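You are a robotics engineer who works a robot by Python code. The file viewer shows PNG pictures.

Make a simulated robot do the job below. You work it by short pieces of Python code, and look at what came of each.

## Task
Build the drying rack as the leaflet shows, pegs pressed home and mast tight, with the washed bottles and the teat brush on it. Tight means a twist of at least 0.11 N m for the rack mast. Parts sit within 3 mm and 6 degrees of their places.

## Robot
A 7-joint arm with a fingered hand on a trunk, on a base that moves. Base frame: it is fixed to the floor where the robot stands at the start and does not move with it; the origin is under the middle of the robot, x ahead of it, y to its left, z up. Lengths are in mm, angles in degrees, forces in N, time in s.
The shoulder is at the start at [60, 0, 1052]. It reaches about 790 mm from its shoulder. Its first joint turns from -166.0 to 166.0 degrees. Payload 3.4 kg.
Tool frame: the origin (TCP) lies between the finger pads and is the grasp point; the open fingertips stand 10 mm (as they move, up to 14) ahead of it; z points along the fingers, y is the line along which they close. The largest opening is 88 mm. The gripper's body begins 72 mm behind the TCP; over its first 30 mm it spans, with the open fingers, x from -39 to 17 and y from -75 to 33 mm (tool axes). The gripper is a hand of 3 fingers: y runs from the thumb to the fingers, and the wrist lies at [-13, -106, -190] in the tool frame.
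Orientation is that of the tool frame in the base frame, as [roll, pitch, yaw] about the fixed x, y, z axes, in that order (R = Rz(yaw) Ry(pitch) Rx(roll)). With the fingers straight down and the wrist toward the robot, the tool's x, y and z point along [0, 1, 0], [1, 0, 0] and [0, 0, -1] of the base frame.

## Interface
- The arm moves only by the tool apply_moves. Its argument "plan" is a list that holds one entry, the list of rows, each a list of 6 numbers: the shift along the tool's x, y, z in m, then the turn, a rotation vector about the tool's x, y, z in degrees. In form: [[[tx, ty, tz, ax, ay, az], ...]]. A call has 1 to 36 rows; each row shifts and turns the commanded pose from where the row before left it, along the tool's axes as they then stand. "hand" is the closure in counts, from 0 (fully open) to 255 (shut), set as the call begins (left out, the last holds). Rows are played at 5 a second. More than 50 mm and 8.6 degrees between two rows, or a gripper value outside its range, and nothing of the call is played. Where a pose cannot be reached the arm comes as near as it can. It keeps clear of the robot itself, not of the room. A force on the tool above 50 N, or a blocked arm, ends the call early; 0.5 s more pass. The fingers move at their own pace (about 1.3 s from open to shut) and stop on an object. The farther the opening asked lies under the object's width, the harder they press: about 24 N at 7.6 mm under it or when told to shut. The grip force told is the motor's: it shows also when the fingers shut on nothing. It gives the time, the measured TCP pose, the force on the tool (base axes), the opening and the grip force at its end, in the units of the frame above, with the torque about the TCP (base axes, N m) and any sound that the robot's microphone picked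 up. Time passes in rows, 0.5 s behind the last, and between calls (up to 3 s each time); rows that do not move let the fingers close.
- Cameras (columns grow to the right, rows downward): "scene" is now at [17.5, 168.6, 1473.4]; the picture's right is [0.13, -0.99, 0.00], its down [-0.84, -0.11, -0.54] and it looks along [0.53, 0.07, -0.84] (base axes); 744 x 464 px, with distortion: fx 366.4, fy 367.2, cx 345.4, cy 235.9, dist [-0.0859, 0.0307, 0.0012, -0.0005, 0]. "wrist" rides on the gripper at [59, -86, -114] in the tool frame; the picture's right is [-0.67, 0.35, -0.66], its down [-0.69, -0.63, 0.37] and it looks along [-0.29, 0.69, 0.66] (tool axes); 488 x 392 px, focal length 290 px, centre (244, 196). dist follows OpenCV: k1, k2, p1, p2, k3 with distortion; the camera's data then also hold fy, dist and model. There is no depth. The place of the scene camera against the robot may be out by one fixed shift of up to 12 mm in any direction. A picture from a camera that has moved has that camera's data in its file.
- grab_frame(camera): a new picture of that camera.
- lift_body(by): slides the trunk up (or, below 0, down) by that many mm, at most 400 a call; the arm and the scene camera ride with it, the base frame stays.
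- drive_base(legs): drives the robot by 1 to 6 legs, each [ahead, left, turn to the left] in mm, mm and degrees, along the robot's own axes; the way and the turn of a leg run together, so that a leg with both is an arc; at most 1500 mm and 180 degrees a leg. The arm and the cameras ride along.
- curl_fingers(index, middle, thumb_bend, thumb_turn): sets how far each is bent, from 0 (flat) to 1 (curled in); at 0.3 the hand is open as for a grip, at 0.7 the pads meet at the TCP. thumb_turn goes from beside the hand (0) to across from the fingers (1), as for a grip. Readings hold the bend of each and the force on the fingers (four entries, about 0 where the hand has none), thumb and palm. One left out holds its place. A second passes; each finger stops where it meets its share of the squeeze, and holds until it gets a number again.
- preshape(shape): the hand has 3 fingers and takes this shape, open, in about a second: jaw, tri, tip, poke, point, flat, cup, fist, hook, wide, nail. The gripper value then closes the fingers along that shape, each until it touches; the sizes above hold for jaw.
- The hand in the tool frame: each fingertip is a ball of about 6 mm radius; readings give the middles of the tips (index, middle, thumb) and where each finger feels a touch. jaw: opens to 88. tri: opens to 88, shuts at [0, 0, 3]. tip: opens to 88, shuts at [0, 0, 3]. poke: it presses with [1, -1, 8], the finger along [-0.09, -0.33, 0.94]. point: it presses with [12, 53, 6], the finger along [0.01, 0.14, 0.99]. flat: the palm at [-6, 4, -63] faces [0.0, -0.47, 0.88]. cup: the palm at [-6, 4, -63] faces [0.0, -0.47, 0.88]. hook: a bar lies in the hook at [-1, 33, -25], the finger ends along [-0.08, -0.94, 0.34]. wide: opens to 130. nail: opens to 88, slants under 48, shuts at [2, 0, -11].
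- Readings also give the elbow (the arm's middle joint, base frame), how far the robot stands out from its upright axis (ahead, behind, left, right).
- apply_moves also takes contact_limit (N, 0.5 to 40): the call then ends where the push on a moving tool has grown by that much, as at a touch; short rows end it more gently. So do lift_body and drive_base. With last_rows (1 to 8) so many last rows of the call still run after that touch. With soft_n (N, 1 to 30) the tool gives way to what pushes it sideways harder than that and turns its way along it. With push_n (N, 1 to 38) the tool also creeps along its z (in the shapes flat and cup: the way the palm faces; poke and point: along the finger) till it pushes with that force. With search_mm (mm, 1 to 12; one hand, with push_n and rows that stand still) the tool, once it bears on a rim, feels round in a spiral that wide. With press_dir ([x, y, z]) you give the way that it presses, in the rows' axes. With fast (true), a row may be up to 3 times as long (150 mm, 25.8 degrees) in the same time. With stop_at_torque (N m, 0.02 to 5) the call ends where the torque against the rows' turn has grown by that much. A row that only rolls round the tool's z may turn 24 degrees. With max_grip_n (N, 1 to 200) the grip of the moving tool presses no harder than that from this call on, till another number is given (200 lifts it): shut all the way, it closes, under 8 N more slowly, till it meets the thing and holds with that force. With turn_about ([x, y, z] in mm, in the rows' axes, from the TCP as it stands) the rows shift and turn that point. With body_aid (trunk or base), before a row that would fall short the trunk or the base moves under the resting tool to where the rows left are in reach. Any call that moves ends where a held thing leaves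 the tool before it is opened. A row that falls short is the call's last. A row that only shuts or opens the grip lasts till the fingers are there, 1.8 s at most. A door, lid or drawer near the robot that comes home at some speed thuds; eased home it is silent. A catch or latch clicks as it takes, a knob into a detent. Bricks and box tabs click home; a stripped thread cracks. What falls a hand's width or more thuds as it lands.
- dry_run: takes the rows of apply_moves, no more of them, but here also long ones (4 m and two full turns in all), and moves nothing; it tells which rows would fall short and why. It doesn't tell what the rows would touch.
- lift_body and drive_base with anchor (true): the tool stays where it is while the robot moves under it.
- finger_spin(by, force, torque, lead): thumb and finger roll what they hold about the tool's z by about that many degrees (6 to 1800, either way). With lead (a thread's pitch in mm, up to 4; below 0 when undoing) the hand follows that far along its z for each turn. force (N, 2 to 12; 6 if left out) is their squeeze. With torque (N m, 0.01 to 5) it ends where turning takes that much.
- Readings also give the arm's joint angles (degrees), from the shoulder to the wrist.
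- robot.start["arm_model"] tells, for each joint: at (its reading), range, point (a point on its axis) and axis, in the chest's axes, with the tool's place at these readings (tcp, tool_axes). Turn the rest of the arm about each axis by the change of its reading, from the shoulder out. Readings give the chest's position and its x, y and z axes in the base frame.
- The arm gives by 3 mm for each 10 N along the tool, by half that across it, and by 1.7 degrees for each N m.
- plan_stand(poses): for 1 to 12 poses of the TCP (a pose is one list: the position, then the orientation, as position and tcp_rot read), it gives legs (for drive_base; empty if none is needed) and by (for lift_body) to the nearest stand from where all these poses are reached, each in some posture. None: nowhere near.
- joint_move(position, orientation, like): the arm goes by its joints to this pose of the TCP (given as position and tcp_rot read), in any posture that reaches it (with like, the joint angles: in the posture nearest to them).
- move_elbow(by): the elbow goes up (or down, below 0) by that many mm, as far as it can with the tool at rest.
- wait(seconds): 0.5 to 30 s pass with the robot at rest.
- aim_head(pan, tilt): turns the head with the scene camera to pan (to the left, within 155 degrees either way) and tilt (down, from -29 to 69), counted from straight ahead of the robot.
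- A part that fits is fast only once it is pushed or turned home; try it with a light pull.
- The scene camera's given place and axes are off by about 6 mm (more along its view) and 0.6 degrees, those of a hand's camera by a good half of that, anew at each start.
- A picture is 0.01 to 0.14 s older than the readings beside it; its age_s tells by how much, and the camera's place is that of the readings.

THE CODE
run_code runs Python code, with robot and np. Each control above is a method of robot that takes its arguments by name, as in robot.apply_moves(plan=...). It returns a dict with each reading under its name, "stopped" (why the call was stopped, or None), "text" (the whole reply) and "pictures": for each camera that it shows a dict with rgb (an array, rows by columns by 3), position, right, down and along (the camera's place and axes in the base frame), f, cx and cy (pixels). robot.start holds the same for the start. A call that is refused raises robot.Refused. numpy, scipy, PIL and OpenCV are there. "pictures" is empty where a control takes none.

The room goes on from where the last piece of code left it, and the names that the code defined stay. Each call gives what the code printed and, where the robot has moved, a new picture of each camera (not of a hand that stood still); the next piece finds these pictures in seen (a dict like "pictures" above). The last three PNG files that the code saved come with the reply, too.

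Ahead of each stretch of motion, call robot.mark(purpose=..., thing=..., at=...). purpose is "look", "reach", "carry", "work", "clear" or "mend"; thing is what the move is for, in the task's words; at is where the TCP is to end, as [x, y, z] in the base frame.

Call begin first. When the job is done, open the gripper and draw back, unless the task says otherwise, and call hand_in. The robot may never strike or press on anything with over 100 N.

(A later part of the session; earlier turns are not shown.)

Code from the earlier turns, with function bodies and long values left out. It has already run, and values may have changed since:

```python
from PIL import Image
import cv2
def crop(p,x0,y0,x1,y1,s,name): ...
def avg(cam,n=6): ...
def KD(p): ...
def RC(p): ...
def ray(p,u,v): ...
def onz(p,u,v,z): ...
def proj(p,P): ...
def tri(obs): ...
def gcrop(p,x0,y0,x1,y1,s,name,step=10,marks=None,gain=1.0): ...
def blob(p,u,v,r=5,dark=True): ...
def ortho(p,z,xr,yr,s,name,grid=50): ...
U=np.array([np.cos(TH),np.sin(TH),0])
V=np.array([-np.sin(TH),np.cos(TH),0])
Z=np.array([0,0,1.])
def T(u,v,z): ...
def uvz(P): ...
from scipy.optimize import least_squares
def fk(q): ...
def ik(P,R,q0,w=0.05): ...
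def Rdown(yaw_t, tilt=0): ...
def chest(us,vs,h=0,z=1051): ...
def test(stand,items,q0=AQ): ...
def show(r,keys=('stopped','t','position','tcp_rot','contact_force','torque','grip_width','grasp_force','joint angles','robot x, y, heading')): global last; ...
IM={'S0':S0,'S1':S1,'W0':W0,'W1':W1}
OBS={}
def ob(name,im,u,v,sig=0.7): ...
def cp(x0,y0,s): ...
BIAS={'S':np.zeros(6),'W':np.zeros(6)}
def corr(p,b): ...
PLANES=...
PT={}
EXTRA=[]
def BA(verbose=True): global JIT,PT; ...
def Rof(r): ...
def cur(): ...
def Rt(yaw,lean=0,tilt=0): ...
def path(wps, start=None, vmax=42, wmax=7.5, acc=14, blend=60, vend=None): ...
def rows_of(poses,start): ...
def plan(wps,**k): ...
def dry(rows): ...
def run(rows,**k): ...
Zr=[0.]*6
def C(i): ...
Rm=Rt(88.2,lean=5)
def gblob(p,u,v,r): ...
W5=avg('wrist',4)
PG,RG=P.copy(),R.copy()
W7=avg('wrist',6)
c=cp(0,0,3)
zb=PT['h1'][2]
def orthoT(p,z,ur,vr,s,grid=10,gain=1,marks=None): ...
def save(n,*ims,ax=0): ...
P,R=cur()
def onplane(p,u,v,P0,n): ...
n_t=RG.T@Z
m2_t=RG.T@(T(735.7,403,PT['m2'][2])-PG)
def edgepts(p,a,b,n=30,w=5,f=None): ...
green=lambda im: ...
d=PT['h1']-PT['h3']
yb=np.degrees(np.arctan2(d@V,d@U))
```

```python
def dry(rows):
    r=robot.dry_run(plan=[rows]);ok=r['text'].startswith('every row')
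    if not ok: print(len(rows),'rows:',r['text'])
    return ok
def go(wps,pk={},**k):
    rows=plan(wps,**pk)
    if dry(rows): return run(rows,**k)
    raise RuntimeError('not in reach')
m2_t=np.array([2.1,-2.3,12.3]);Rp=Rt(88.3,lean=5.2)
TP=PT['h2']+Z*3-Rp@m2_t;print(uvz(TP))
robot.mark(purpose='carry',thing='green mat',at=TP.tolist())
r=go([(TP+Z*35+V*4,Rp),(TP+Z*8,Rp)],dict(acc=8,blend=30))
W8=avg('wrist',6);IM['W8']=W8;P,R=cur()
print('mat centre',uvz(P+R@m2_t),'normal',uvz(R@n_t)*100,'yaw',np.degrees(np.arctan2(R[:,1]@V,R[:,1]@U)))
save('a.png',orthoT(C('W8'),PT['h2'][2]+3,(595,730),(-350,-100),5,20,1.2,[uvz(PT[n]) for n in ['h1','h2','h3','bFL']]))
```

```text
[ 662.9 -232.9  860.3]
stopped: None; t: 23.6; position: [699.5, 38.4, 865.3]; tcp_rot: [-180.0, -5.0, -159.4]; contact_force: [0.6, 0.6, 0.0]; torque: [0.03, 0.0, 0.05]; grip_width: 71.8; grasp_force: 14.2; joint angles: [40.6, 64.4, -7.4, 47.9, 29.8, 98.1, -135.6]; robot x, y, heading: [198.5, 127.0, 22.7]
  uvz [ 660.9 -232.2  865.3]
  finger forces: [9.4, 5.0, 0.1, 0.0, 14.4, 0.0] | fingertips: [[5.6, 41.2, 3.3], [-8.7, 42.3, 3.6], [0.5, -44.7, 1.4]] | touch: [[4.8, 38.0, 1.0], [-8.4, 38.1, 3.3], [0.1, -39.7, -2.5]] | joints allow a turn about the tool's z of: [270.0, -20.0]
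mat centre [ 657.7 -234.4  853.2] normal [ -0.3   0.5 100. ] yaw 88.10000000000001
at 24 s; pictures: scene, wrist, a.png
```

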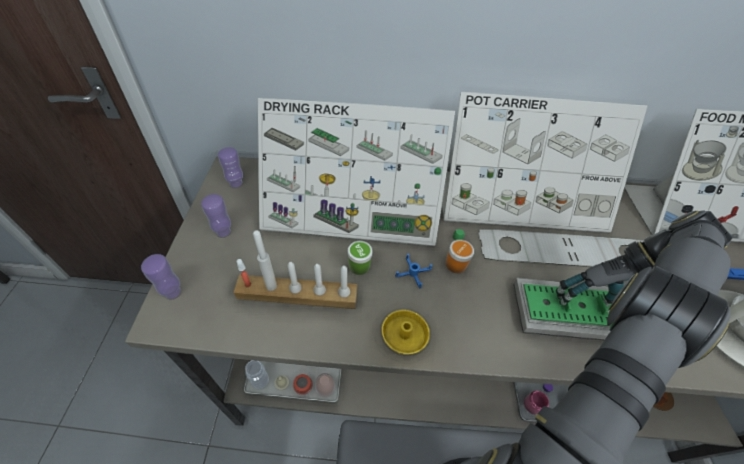

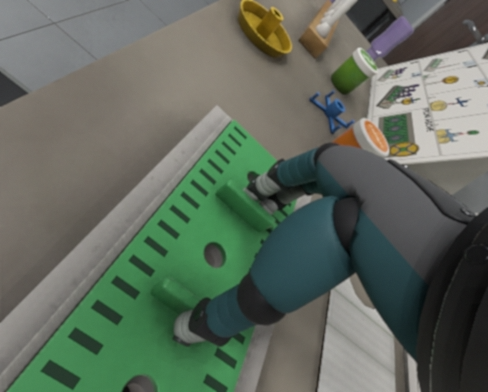

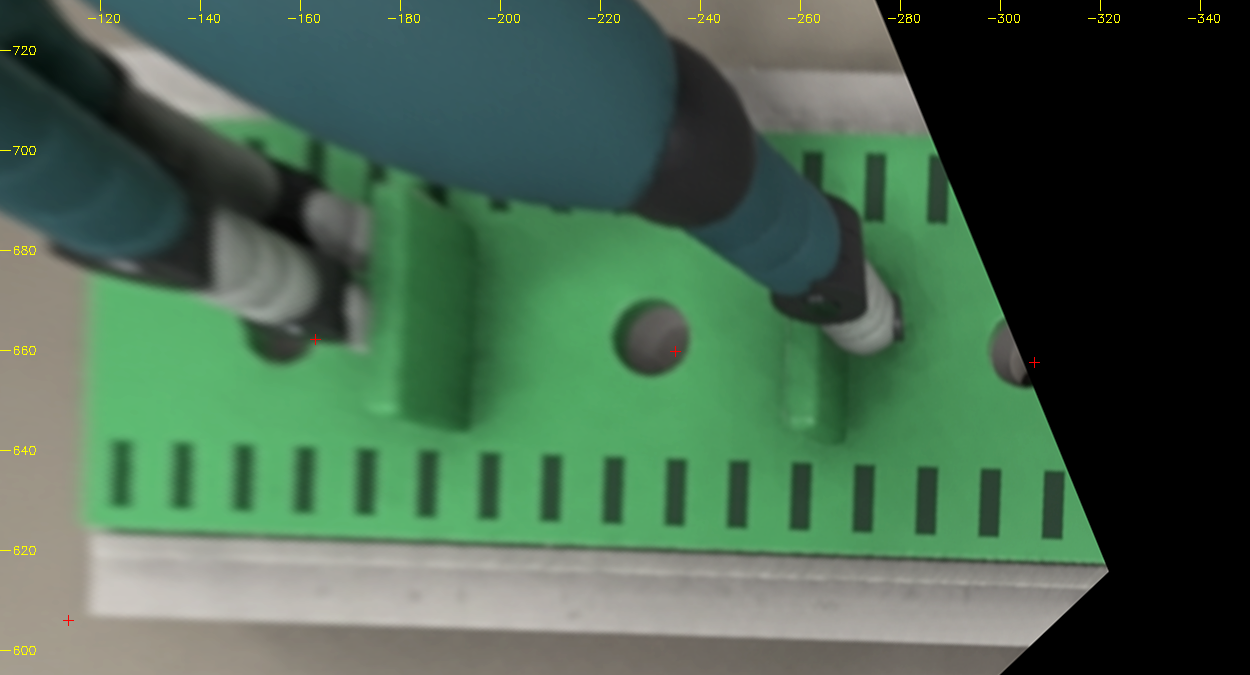

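```python
d=PT['h2']+Z*3-(P+R@m2_t);d[2]=0
r=run(rows_of([(P+d,Rp),(P+d,Rp)],(P,R)));P,R=cur();print('mat centre',uvz(P+R@m2_t))
dn=(R.T@-Z).tolist()
r=run([Zr]*8,push_n=4,press_dir=dn);P,R=cur();print('mat centre',uvz(P+R@m2_t),'normal',uvz(R@n_t)*100)
W9=avg('wrist',6);IM['W9']=W9
save('a.png',orthoT(C('W9'),PT['h2'][2]+3,(595,730),(-350,-100),5,20,1.2,[uvz(PT[n]) for n in ['h1','h2','h3','bFL']]))
```

```text
stopped: None; t: 24.1; position: [702.6, 37.9, 866.8]; tcp_rot: [-180.0, -5.1, -159.3]; contact_force: [-1.4, -0.3, -1.1]; torque: [0.0, 0.02, 0.01]; grip_width: 71.8; grasp_force: 14.2; joint angles: [40.6, 65.1, -7.4, 46.5, 29.8, 98.6, -135.3]; robot x, y, heading: [198.5, 127.0, 22.7]
  uvz [ 663.6 -233.9  866.8]
  finger forces: [9.4, 5.1, 0.1, 0.1, 14.3, 0.0] | fingertips: [[5.6, 41.2, 3.3], [-8.7, 42.3, 3.6], [0.5, -44.7, 1.4]] | touch: [[4.5, 37.5, 1.1], [-9.0, 38.4, 2.7], [-0.3, -39.8, -4.3]] | joints allow a turn about the tool's z of: [270.0, -20.0]
mat centre [ 660.4 -236.1  854.7]
stopped: None; t: 25.9; position: [702.6, 39.2, 861.4]; tcp_rot: [179.7, -5.2, -159.2]; contact_force: [0.9, -1.3, 3.9]; torque: [0.38, 0.08, -0.01]; grip_width: 71.1; grasp_force: 13.7; joint angles: [40.7, 66.0, -7.2, 46.0, 29.9, 98.6, -135.3]; robot x, y, heading: [198.5, 127.0, 22.7]
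  uvz [ 664.1 -232.7  861.4]
  mean force: [-0.4, -0.22, 0.9] | finger forces: [8.9, 8.9, 0.1, 0.0, 15.5, 0.0] | fingertips: [[5.6, 41.2, 3.3], [-9.2, 41.0, 3.9], [0.5, -44.7, 1.4]] | touch: [[5.5, 38.0, 2.3], [-11.3, 39.4, 6.2], [-0.3, -40.3, -4.1]] | joints allow a turn about the tool's z of: [270.0, -20.0]
mat centre [ 660.8 -234.8  849.3] normal [  0.  -0. 100.]
at 26 s; pictures: scene, wrist, a.png
```

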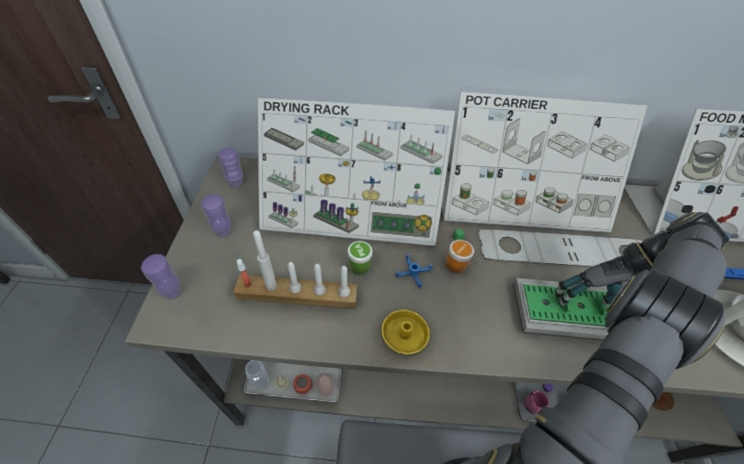

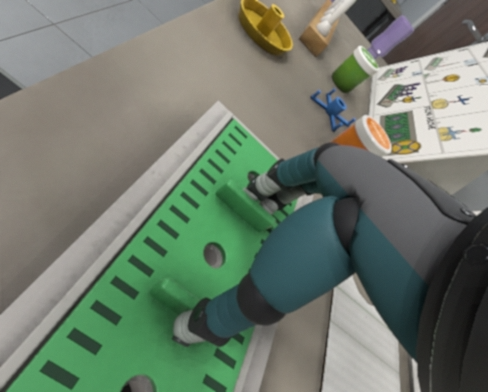

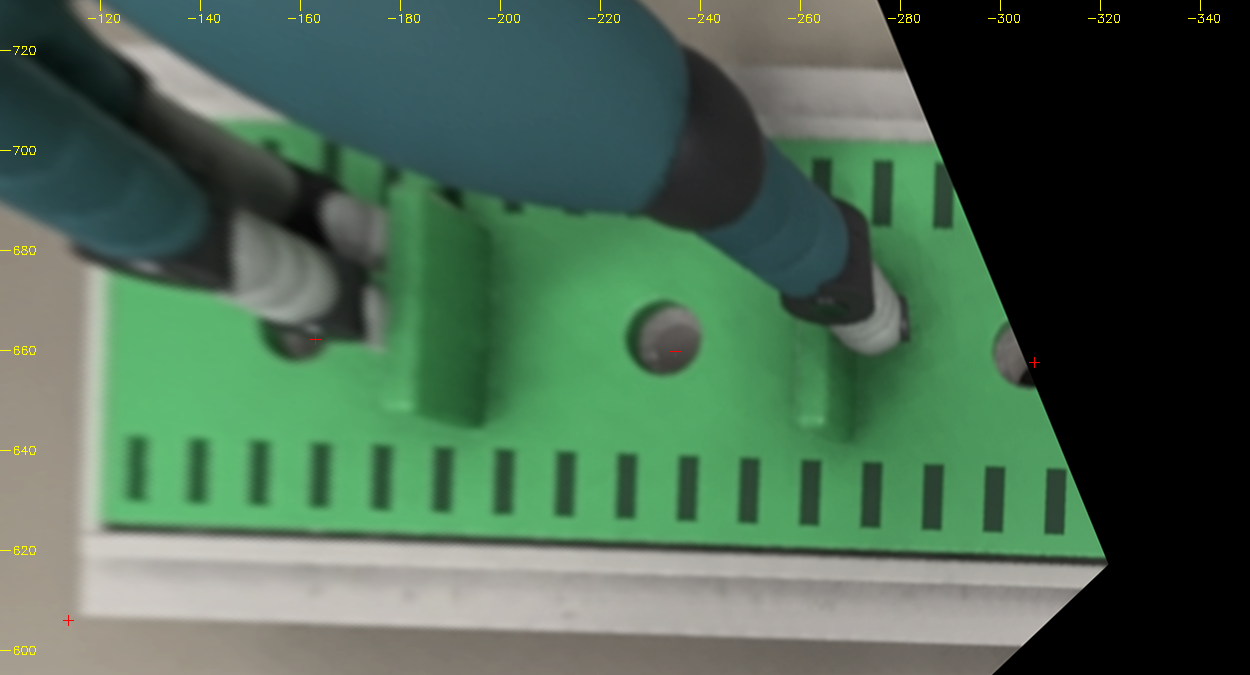

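```python
def tq(r=None):
    r=r or last;return 'F',uvz(r['contact_force']),'Fm',uvz(r.get('mean force',[0,0,0])),'T(Nmm)',uvz(r['torque'])*1000
def sh(d,n=1):
    R=Rof(last);return [[*map(float,R.T@np.array(d)/1000/n),0,0,0]]*n
r=run(sh(T(-1.0,-1.0,0),2)+[Zr]*7,push_n=3,press_dir=dn);P,R=cur();print('mat centre',uvz(P+R@m2_t),'normal',uvz(R@n_t)*100,*tq())
W9=avg('wrist',6);IM['W9']=W9
save('a.png',orthoT(C('W9'),PT['h2'][2]+3,(595,730),(-350,-100),5,20,1.2,[uvz(PT[n]) for n in ['h1','h2','h3','bFL']]))
```

```text
stopped: None; t: 28.1; position: [700.8, 36.5, 860.4]; tcp_rot: [179.7, -5.2, -159.3]; contact_force: [1.3, 0.4, 3.2]; torque: [0.32, 0.08, -0.02]; grip_width: 71.1; grasp_force: 13.5; joint angles: [40.8, 66.0, -7.2, 45.9, 29.8, 98.6, -135.3]; robot x, y, heading: [198.5, 127.0, 22.7]
  uvz [ 661.4 -234.5  860.4]
  mean force: [0.24, 0.42, 2.38] | finger forces: [9.1, 9.2, 0.1, 0.0, 14.8, 0.0] | fingertips: [[5.6, 41.2, 3.3], [-9.2, 41.0, 3.9], [0.5, -44.7, 1.4]] | touch: [[5.2, 37.7, 2.5], [-11.2, 40.5, 5.8], [-0.1, -39.9, -4.1]] | joints allow a turn about the tool's z of: [270.0, -20.0]
mat centre [ 658.1 -236.6  848.3] normal [  0.  -0. 100.] F [ 1.4 -0.1  3.2] Fm [0.4 0.3 2.4] T(Nmm) [326.3 -48.5 -20. ]
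at 28 s; pictures: scene, wrist, a.png
```

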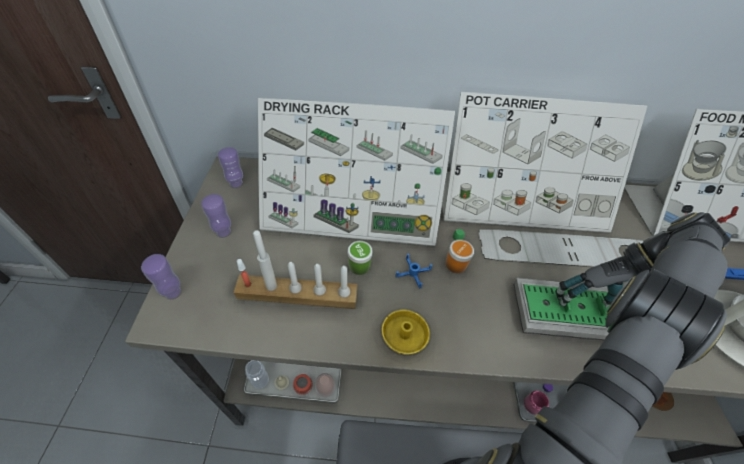

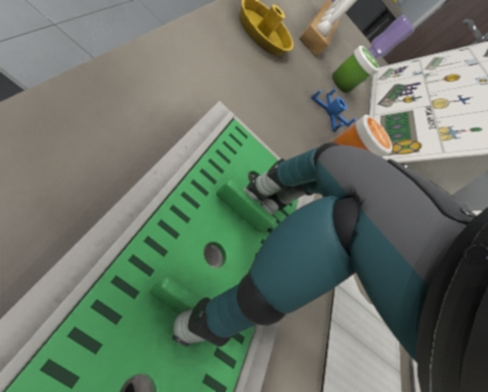

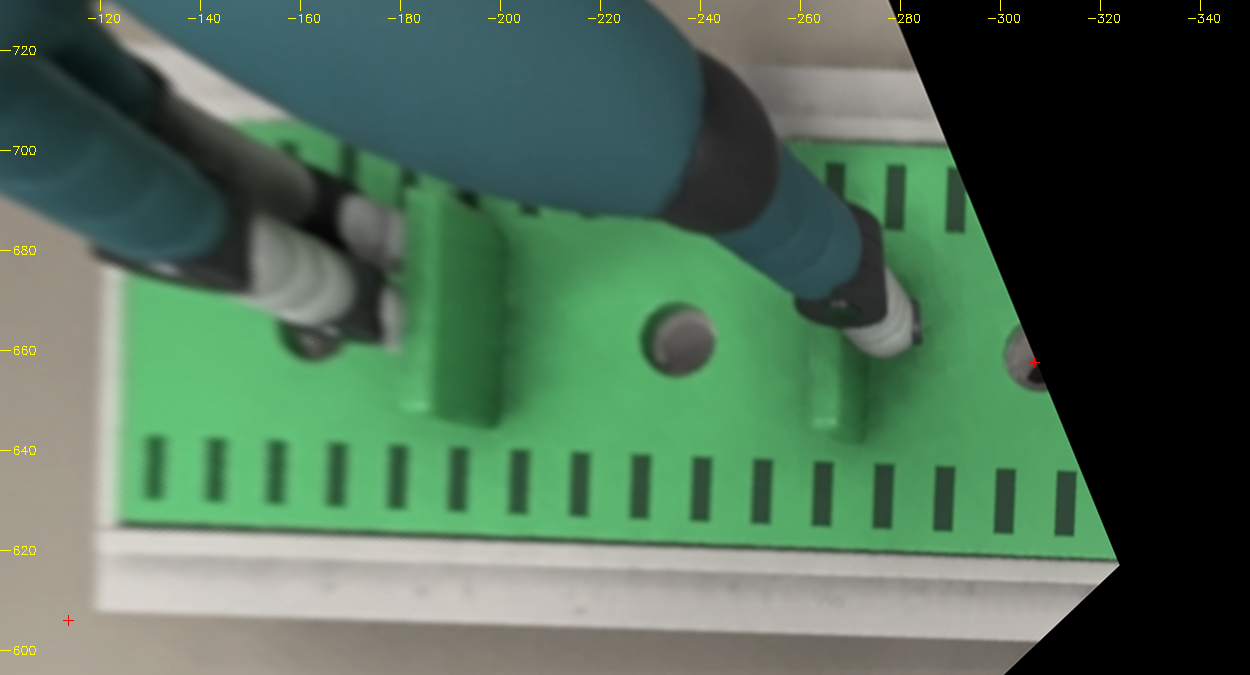

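```python
robot.mark(purpose='clear',thing='green mat',at=T(655,-215,950).tolist())
P,R=cur()
rows=[Zr]*2+plan([(P+Z*40,R),(T(650,-215,950),Rt(70,lean=3))],acc=8,blend=25)
assert dry(rows)
r=run(rows,hand=0)
W10=avg('wrist',6);IM['W10']=W10
save('a.png',orthoT(C('W10'),PT['h2'][2]+3,(595,730),(-350,-100),5,20,1.2,[uvz(PT[n]) for n in ['h1','h2','h3','bFL']]))
S3=avg('scene',6);gcrop(S3,500,260,700,360,7,'b.png',10,marks=proj(corr(S3,BIAS['S']),[PT[n] for n in ['h1','h2','h3','bFL','bBL','hm','hb']]))
```

```text
stopped: None; t: 31.6; position: [682.0, 50.6, 950.8]; tcp_rot: [-179.4, -2.8, -177.3]; contact_force: [0.4, -0.4, 0.3]; torque: [0.02, 0.02, 0.02]; grip_width: 86.5; grasp_force: 0.0; joint angles: [41.2, 42.3, -7.9, 70.2, 35.6, 89.9, -124.4]; robot x, y, heading: [198.5, 127.0, 22.7]
  uvz [ 649.4 -214.2  950.8]
  finger forces: [0.1, 0.0, 0.0, 0.0, 0.0, 0.0] | fingertips: [[5.6, 50.1, 1.9], [-9.2, 50.8, 3.0], [0.4, -50.6, 1.1]] | joints allow a turn about the tool's z of: [100.0, -40.0]
at 32 s; pictures: scene, wrist, a.png, b.png
```

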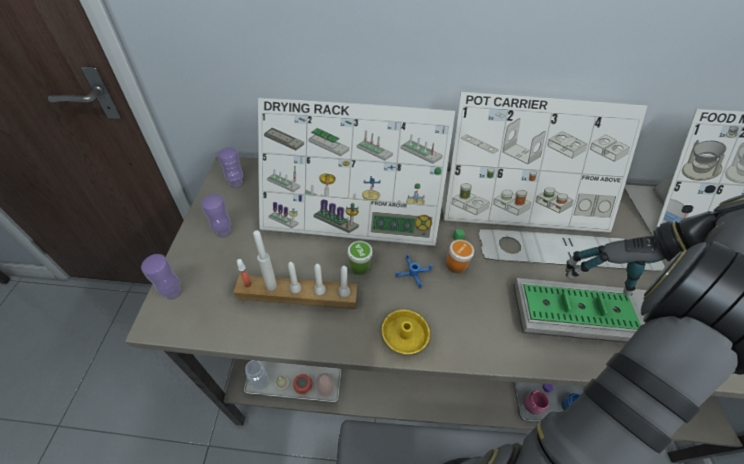

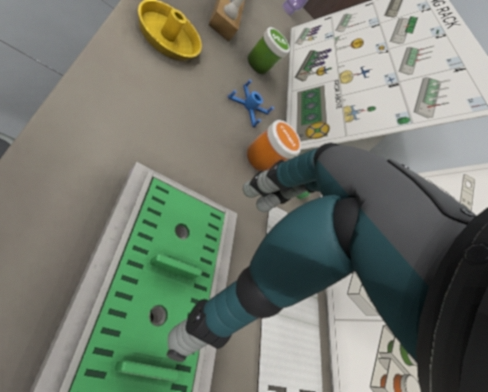

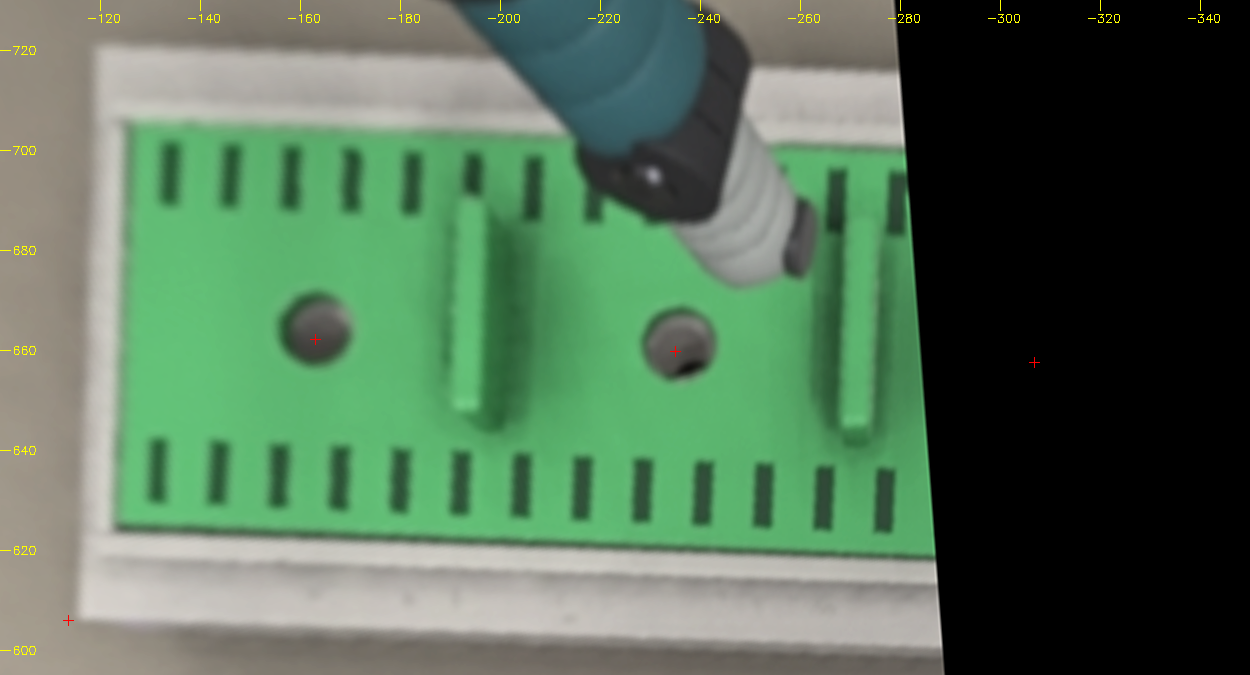

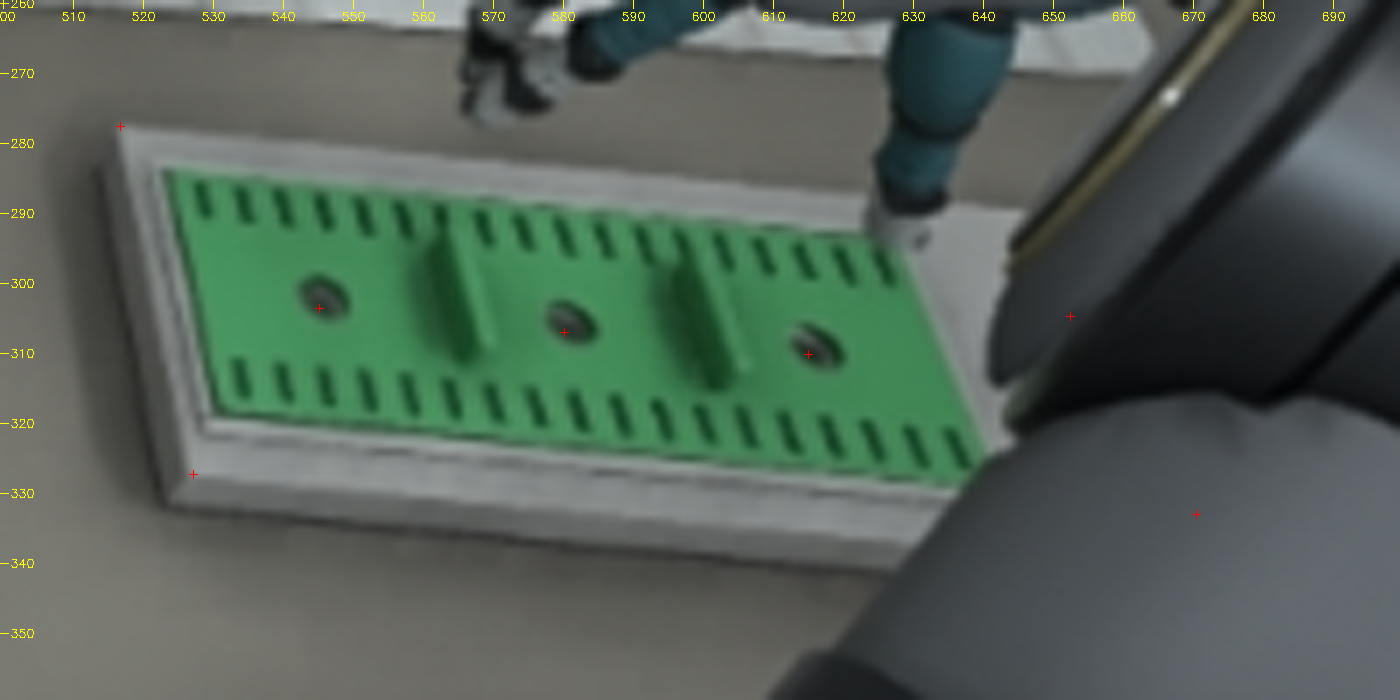

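```python
Rg=Rt(10)
robot.mark(purpose='reach',thing='peg',at=T(655.6,247.5,898).tolist())
r=go([(T(645,100,985),Rt(25)),(T(655.6,246,985),Rg),(T(655.6,246,955),Rg)],dict(blend=40),hand=130)
W11=avg('wrist',6);IM['W11']=W11
gcrop(W11,0,0,330,392,3,'a.png',20,marks=proj(C('W11'),[PT[n] for n in ['p1','p2','p3','kFR','kBR','pea']]))
```

```text
stopped: None; t: 35.7; position: [513.7, 478.9, 955.1]; tcp_rot: [179.9, 0.0, 122.4]; contact_force: [0.1, -0.1, -0.7]; torque: [0.01, 0.02, -0.03]; grip_width: 43.2; grasp_force: 0.2; joint angles: [28.2, 9.1, 63.7, 124.1, -55.2, 26.8, 68.1]; robot x, y, heading: [198.5, 127.1, 22.7]
  uvz [657.9 245.9 955.1]
  finger forces: [0.0, 0.0, 0.0, 0.0, 0.0, 0.0] | fingertips: [[4.6, 27.4, 2.6], [-9.2, 27.3, 1.6], [-0.4, -27.9, 3.5]] | joints allow a turn about the tool's z of: [170.0, -210.0]
at 36 s; pictures: scene, wrist, a.png
```

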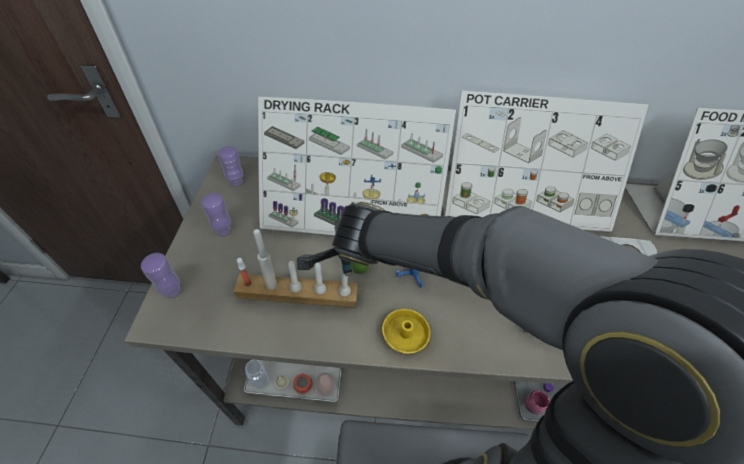

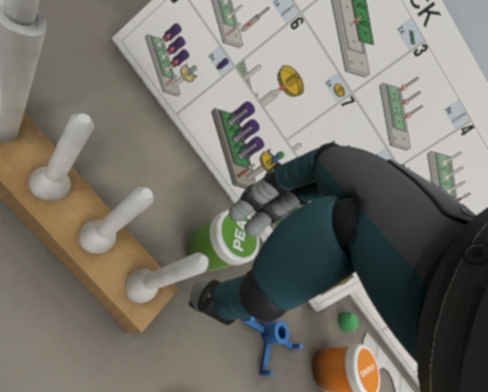

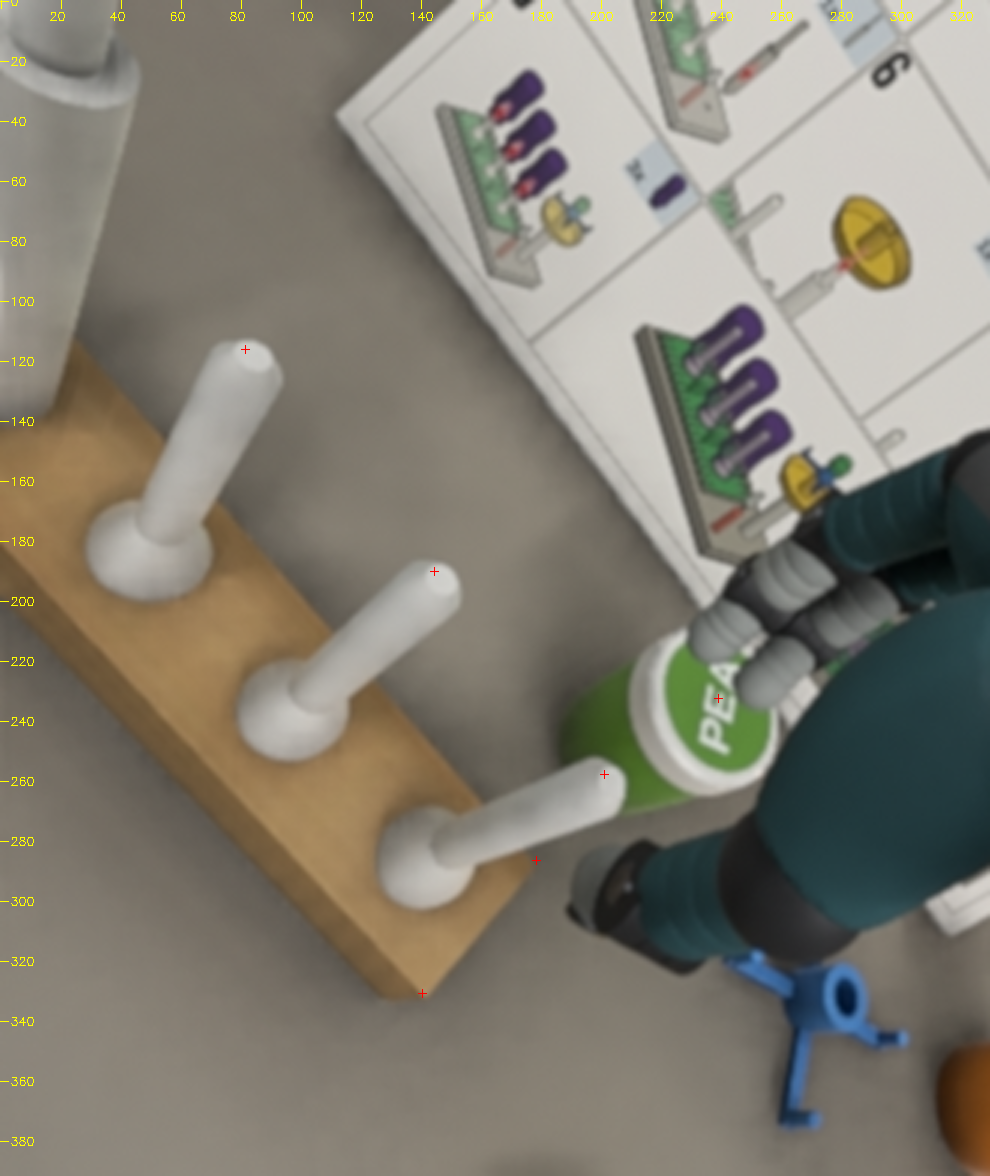

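```python
gcrop(W11,20,100,220,340,5,'a.png',10,gain=1.1)
gcrop(W11,190,0,488,230,5,'b.png',0)
gcrop(W11,230,290,400,392,7,'c.png',10)
```

```text
at 36 s; pictures: a.png, b.png, c.png
```

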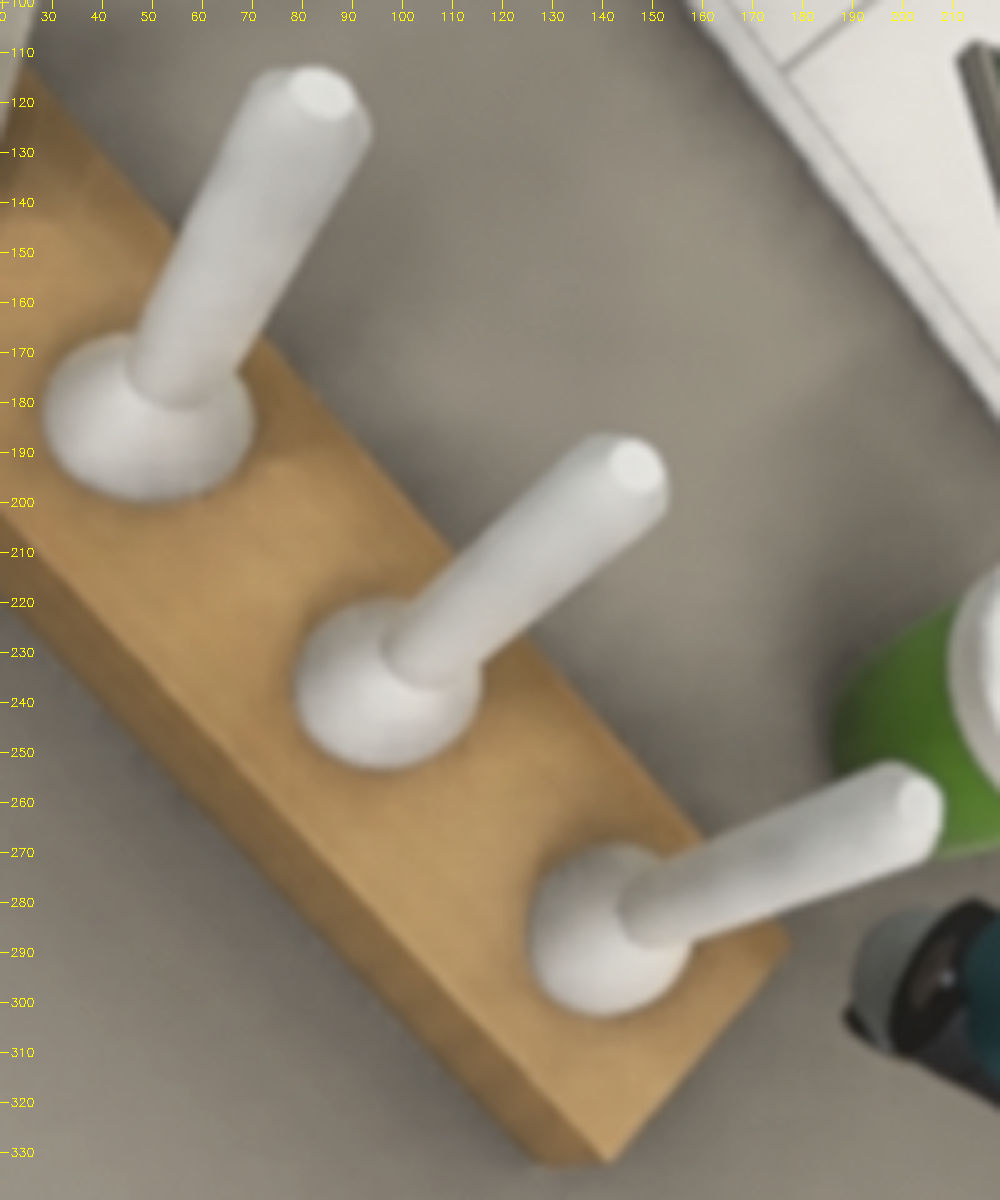

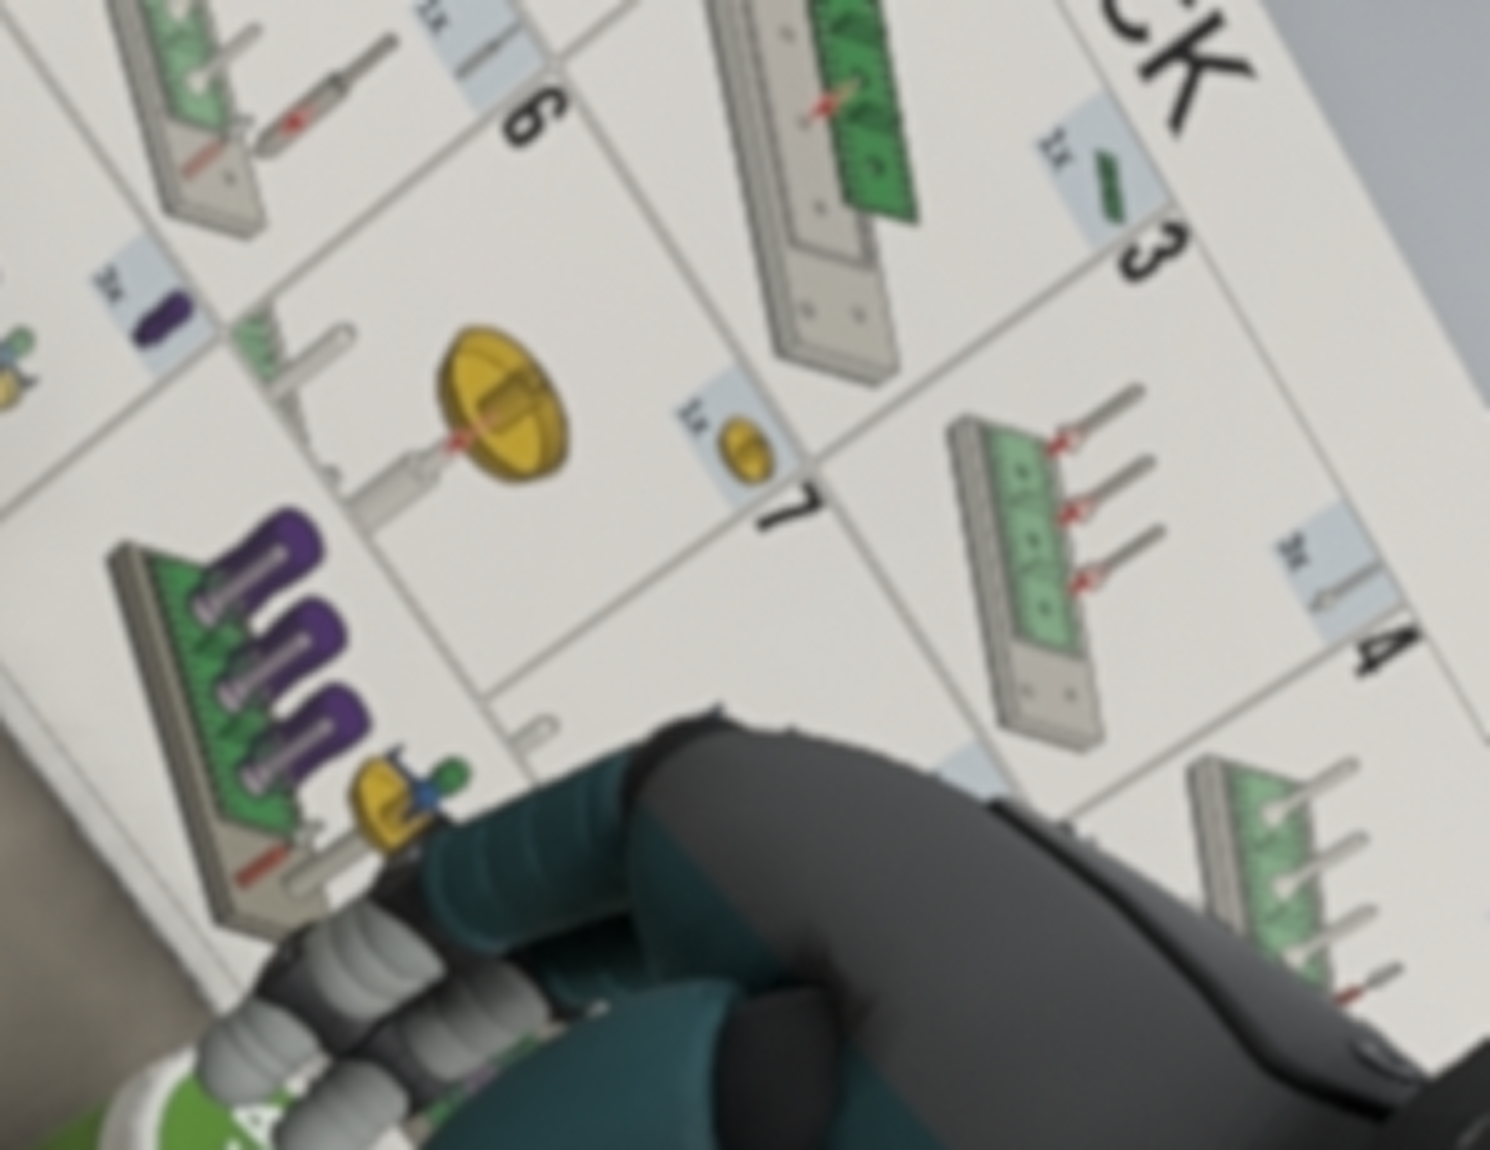

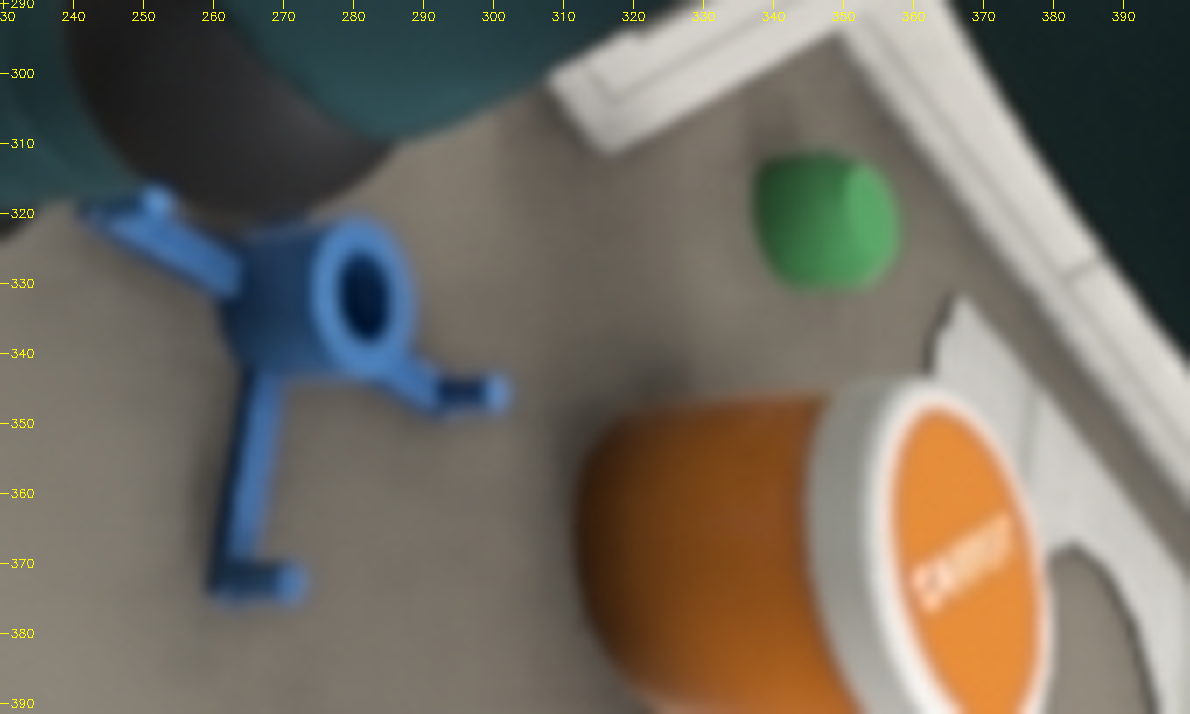

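```python
def BA(verbose=True,quiet=False):
    global PT,JIT
    names=[n for n in OBS if len(OBS[n])>=2];ims=list(IM)
    X0=[PT[n] if n in PT else tri([(corr(IM[i],BIAS[i[0]]),u,v) for i,(u,v,s) in OBS[n].items()])[0] for n in names]
    idx={n:k for k,n in enumerate(names)}
    per={i:np.array([(idx[n],)+OBS[n][i] for n in names if i in OBS[n]]) for i in ims}
    ims=[i for i in ims if len(per[i])];ni=len(ims)
    def f(x,det=False):
        b={'S':x[:6],'W':x[6:12]};j=x[12:12+6*ni].reshape(-1,6);X=x[12+6*ni:].reshape(-1,3);res=[];d={}
        for k,i in enumerate(ims):
            a=per[i];q=corr(IM[i],b[i[0]]+j[k])
            e=(proj(q,X[a[:,0].astype(int)])-a[:,1:3]);res.append((e/a[:,3:4]).ravel());d[i]=(a[:,0].astype(int),e)
        res+=[x[:3]/8,x[3:6]/.6,x[6:9]/3.5,x[9:12]/.4,(j/np.array([.6,.6,.6,.1,.1,.1])).ravel()]
        for pl in PLANES:
            z=X[[idx[n] for n in pl if n in idx],2]
            if len(z)>1: res.append((z-z.mean())/.3)
        for g in EXTRA: res.append(np.atleast_1d(g({n:X[k] for n,k in idx.items()},b)))
        return d if det else np.concatenate(res)
    s=least_squares(f,np.r_[BIAS['S'],BIAS['W'],np.ravel([JIT.get(i,np.zeros(6)) for i in ims]),np.ravel(X0)],loss='soft_l1',f_scale=2.0,x_scale='jac',max_nfev=12)
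    BIAS['S'],BIAS['W']=s.x[:6],s.x[6:12];X=s.x[12+6*ni:].reshape(-1,3);PT.update({n:X[k] for n,k in idx.items()})
    sd=np.sqrt(np.diag(np.linalg.inv(s.jac.T@s.jac)))
    JIT={i:s.x[12+6*k:18+6*k] for k,i in enumerate(ims)}
    print('bias W',np.round(s.x[6:12],2).tolist(),'sd',np.round(sd[6:12],2).tolist(),'last jit',ims[-1],np.round(JIT[ims[-1]],2).tolist())
    d=f(s.x,True)
    for i in ims:
        k,e=d[i];m=np.linalg.norm(e,axis=1);bad=[(names[a],round(float(b),1)) for a,b in zip(k,m) if b>1.3]
        if bad: print(i,bad)
    for n in (names if verbose is True else verbose): print(f'{n:8s}',uvz(PT[n]),sd[12+6*ni+3*idx[n]:][:3])
c=cp(20,100,5)
for n,a in {'p1':(322,94),'p2':(637,465),'p3':(920,804)}.items(): ob(n,'W11',*c(*a),.3)
ob('kFR','W11',*c(610,1163),.6);ob('kBR','W11',*c(793,938),.6)
c=cp(230,290,7)
for n,a in {'cross':(364,296),'crossF':(291,582),'crossR':(497,392),'crossL':(155,203)}.items(): ob(n,'W11',*c(*a),.5)
ob('ktop','W11',*c(871,213),.6);ob('ktop','W1',*cp(0,20,5)(720,481),.6);ob('ktop','S1',*cp(375,215,7)(599,110),.6)
import time;t0=time.time()
BA(['p1','p2','p3','mast','brush','kFR','h1','h2','h3','hm','hb','cross','ktop']);print(time.time()-t0)
p=C('W11');c=cp(20,100,5);zk=PT['kFR'][2]
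for n,a in {'p1':(150,418),'p2':(388,684),'p3':(610,930)}.items(): print(n,'foot',uvz(onz(p,*c(*a),zk+4)))
P,R=cur();print('peg top in tool',R.T@(onz(corr(W11,BIAS['W']),*c(920,804),PT['p3'][2])-P))
```

```text
bias W [1.45, 0.35, -5.12, 0.04, 0.08, 0.29] sd [1.04, 0.94, 0.99, 0.11, 0.11, 0.09] last jit W11 [-0.2, -0.53, 0.12, 0.05, -0.02, -0.0]
p1       [654.5 346.5 933.6] [0.6 0.7 1.3]
p2       [654.8 296.9 933.6] [0.6 0.6 1.3]
p3       [654.6 247.1 933.6] [0.6 0.6 1.3]
mast     [ 654.6  396.3 1015.3] [0.8 1.5 1.5]
brush    [654.7 446.9 928.1] [1.1 1.4 1.5]
kFR      [633.  221.7 846. ] [0.8 0.7 1.3]
h1       [ 661.9 -162.9  844.7] [0.7 0.7 1.4]
h2       [ 659.5 -234.8  844.8] [0.8 0.7 1.5]
h3       [ 657.5 -306.6  844.8] [1.  0.8 1.5]
hm       [ 677.  -393.2  844.8] [1.1 1.  1.5]
hb       [ 614.5 -401.2  844.8] [1.1 1.  1.5]
cross    [735.  100.4 840.4] [0.8 0.8 1.4]
ktop     [845.6  -9.1 839.4] [1.5 1.  1.8]
3.2972359657287598
p1 foot [654.2 346.1 850. ]
p2 foot [653.9 296.5 850. ]
p3 foot [653.9 246.9 850. ]
peg top in tool [ 1.1 -3.5 21.5]
at 36 s; pictures: none, as the robot has not moved
```

```python
P,R=cur()
GP=PT['p3']+Rg@np.array([1.5,0,35])
r=go([(GP+Z*35,Rg),(GP,Rg)],dict(acc=10,blend=15))
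r=run([Zr],hand=255,max_grip_n=200)
W12=avg('wrist',4);IM['W12']=W12;PG,RG=cur()
gcrop(W12,120,150,330,340,6,'a.png',10,gain=1.3)
```

```text
stopped: None; t: 37.2; position: [508.6, 480.3, 898.5]; tcp_rot: [179.9, 0.1, 122.4]; contact_force: [-0.8, 0.2, -0.2]; torque: [0.02, 0.04, 0.05]; grip_width: 43.2; grasp_force: 0.0; joint angles: [14.4, 18.3, 51.2, 127.2, -82.9, 26.9, 94.2]; robot x, y, heading: [198.5, 127.0, 22.7]
  uvz [653.7 249.1 898.5]
  finger forces: [0.0, 0.1, 0.0, 0.0, 0.1, 0.0] | fingertips: [[4.6, 27.4, 2.6], [-9.2, 27.3, 1.6], [-0.4, -27.9, 3.5]] | joints allow a turn about the tool's z of: [180.0, -20.0]
stopped: None; t: 39.3; position: [509.0, 480.1, 898.4]; tcp_rot: [179.9, 0.1, 122.4]; contact_force: [0.3, -0.7, 1.1]; torque: [-0.08, -0.06, -0.01]; grip_width: 3.1; grasp_force: 18.8; joint angles: [14.3, 18.4, 51.2, 127.2, -83.0, 27.0, 94.2]; robot x, y, heading: [198.5, 127.0, 22.7]
  uvz [654.  248.8 898.4]
  mean force: [0.03, -0.1, 0.18] | finger forces: [0.6, 14.9, 0.0, 0.1, 20.9, 0.1] | fingertips: [[4.6, -2.6, -0.2], [-9.8, 9.6, 3.4], [-1.3, -4.7, 0.6]] | touch: [[1.0, 6.1, -10.1], [-7.7, 7.7, 3.6], [0.3, -2.0, 1.4]] | joints allow a turn about the tool's z of: [180.0, -20.0]
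at 39 s; pictures: scene, wrist, a.png
```

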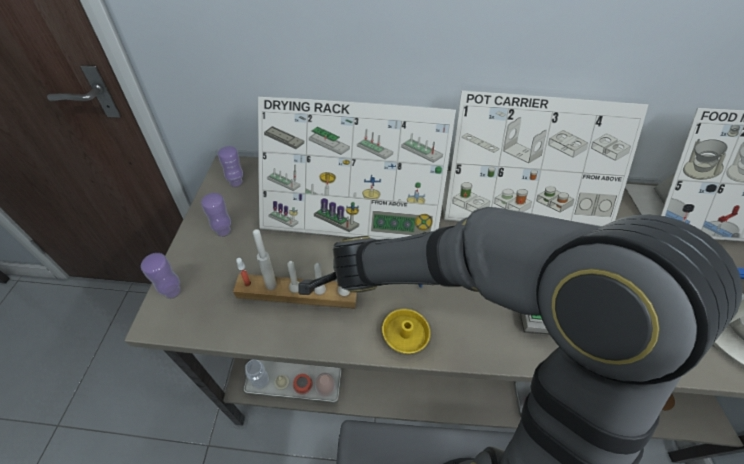

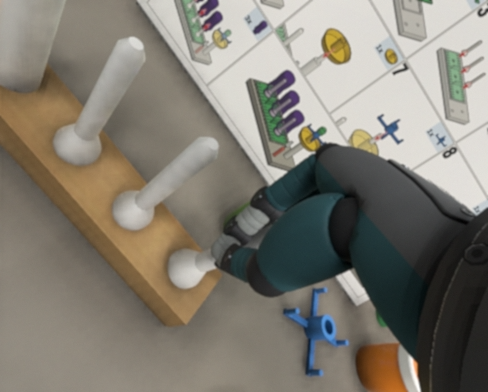

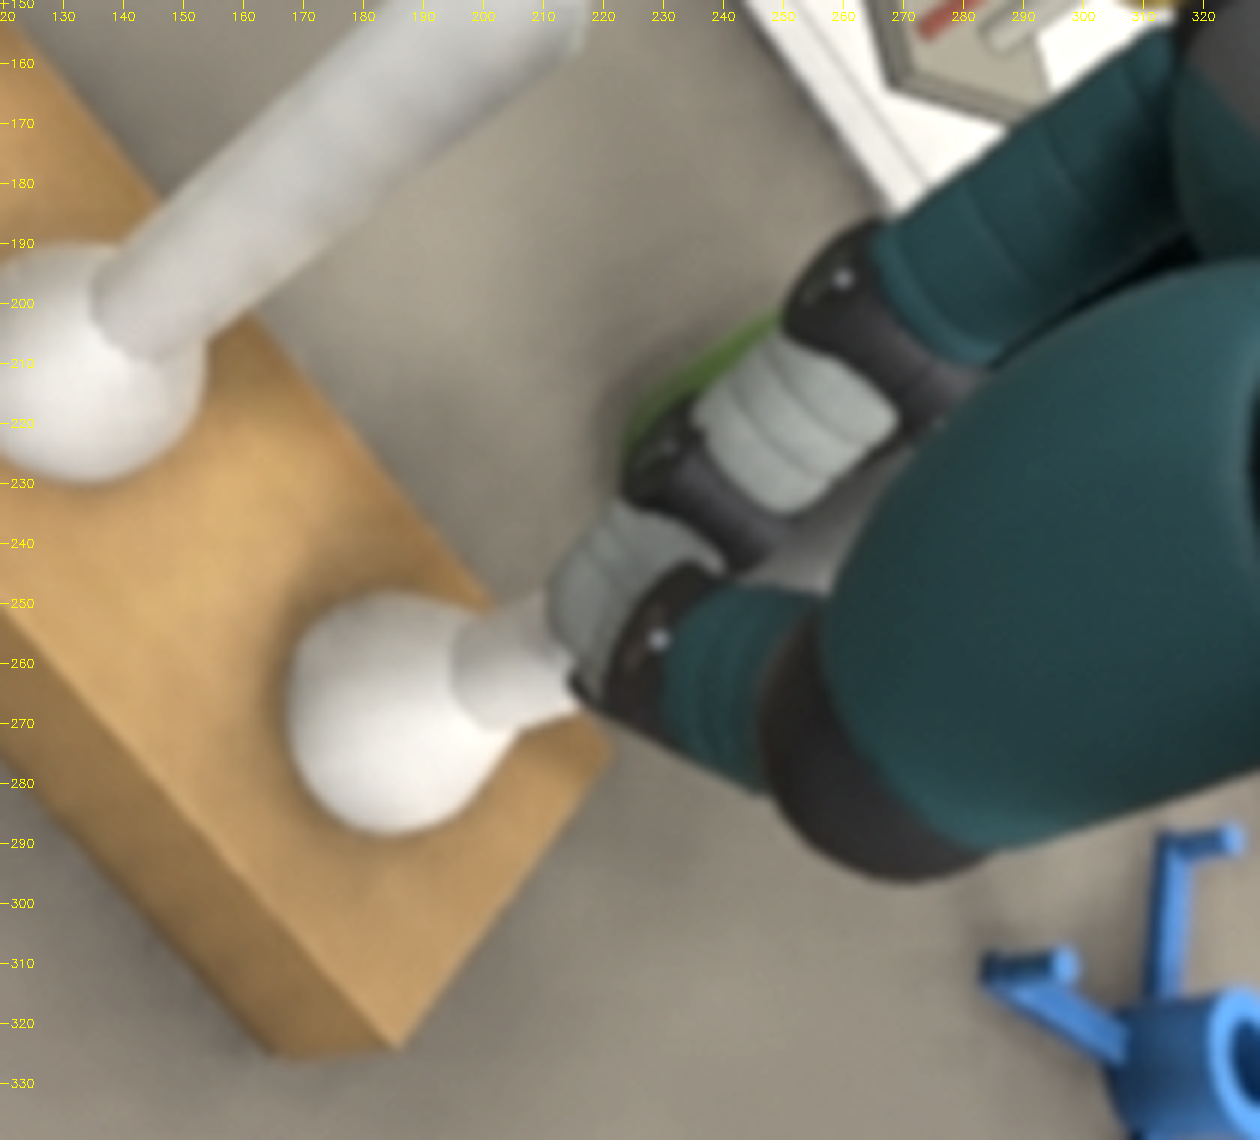

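```python
p=corr(W12,BIAS['W']);c=cp(120,150,6)
print('foot3',uvz(onz(p,*c(400,713),zk+4)),'tool',RG.T@(onz(p,*c(400,713),zk+4)-PG))
print('foot2',uvz(onz(p,*c(84,362),zk+4)),'kFR',uvz(onz(p,*c(398,1048),zk)),'kBR',uvz(onz(p,*c(615,752),zk)))
save('a.png',orthoT(p,zk,(610,720),(200,370),6,10,1.2,[uvz(PT[n]) for n in ['p1','p2','p3','kFR','kBR']]))
```

```text
foot3 [653.5 247.5 850. ] tool [-1.1 -0.8 48.4]
foot2 [652.2 297.3 850. ] kFR [631.  223.3 846. ] kBR [674.2 223.1 846. ]
at 39 s; pictures: a.png
```

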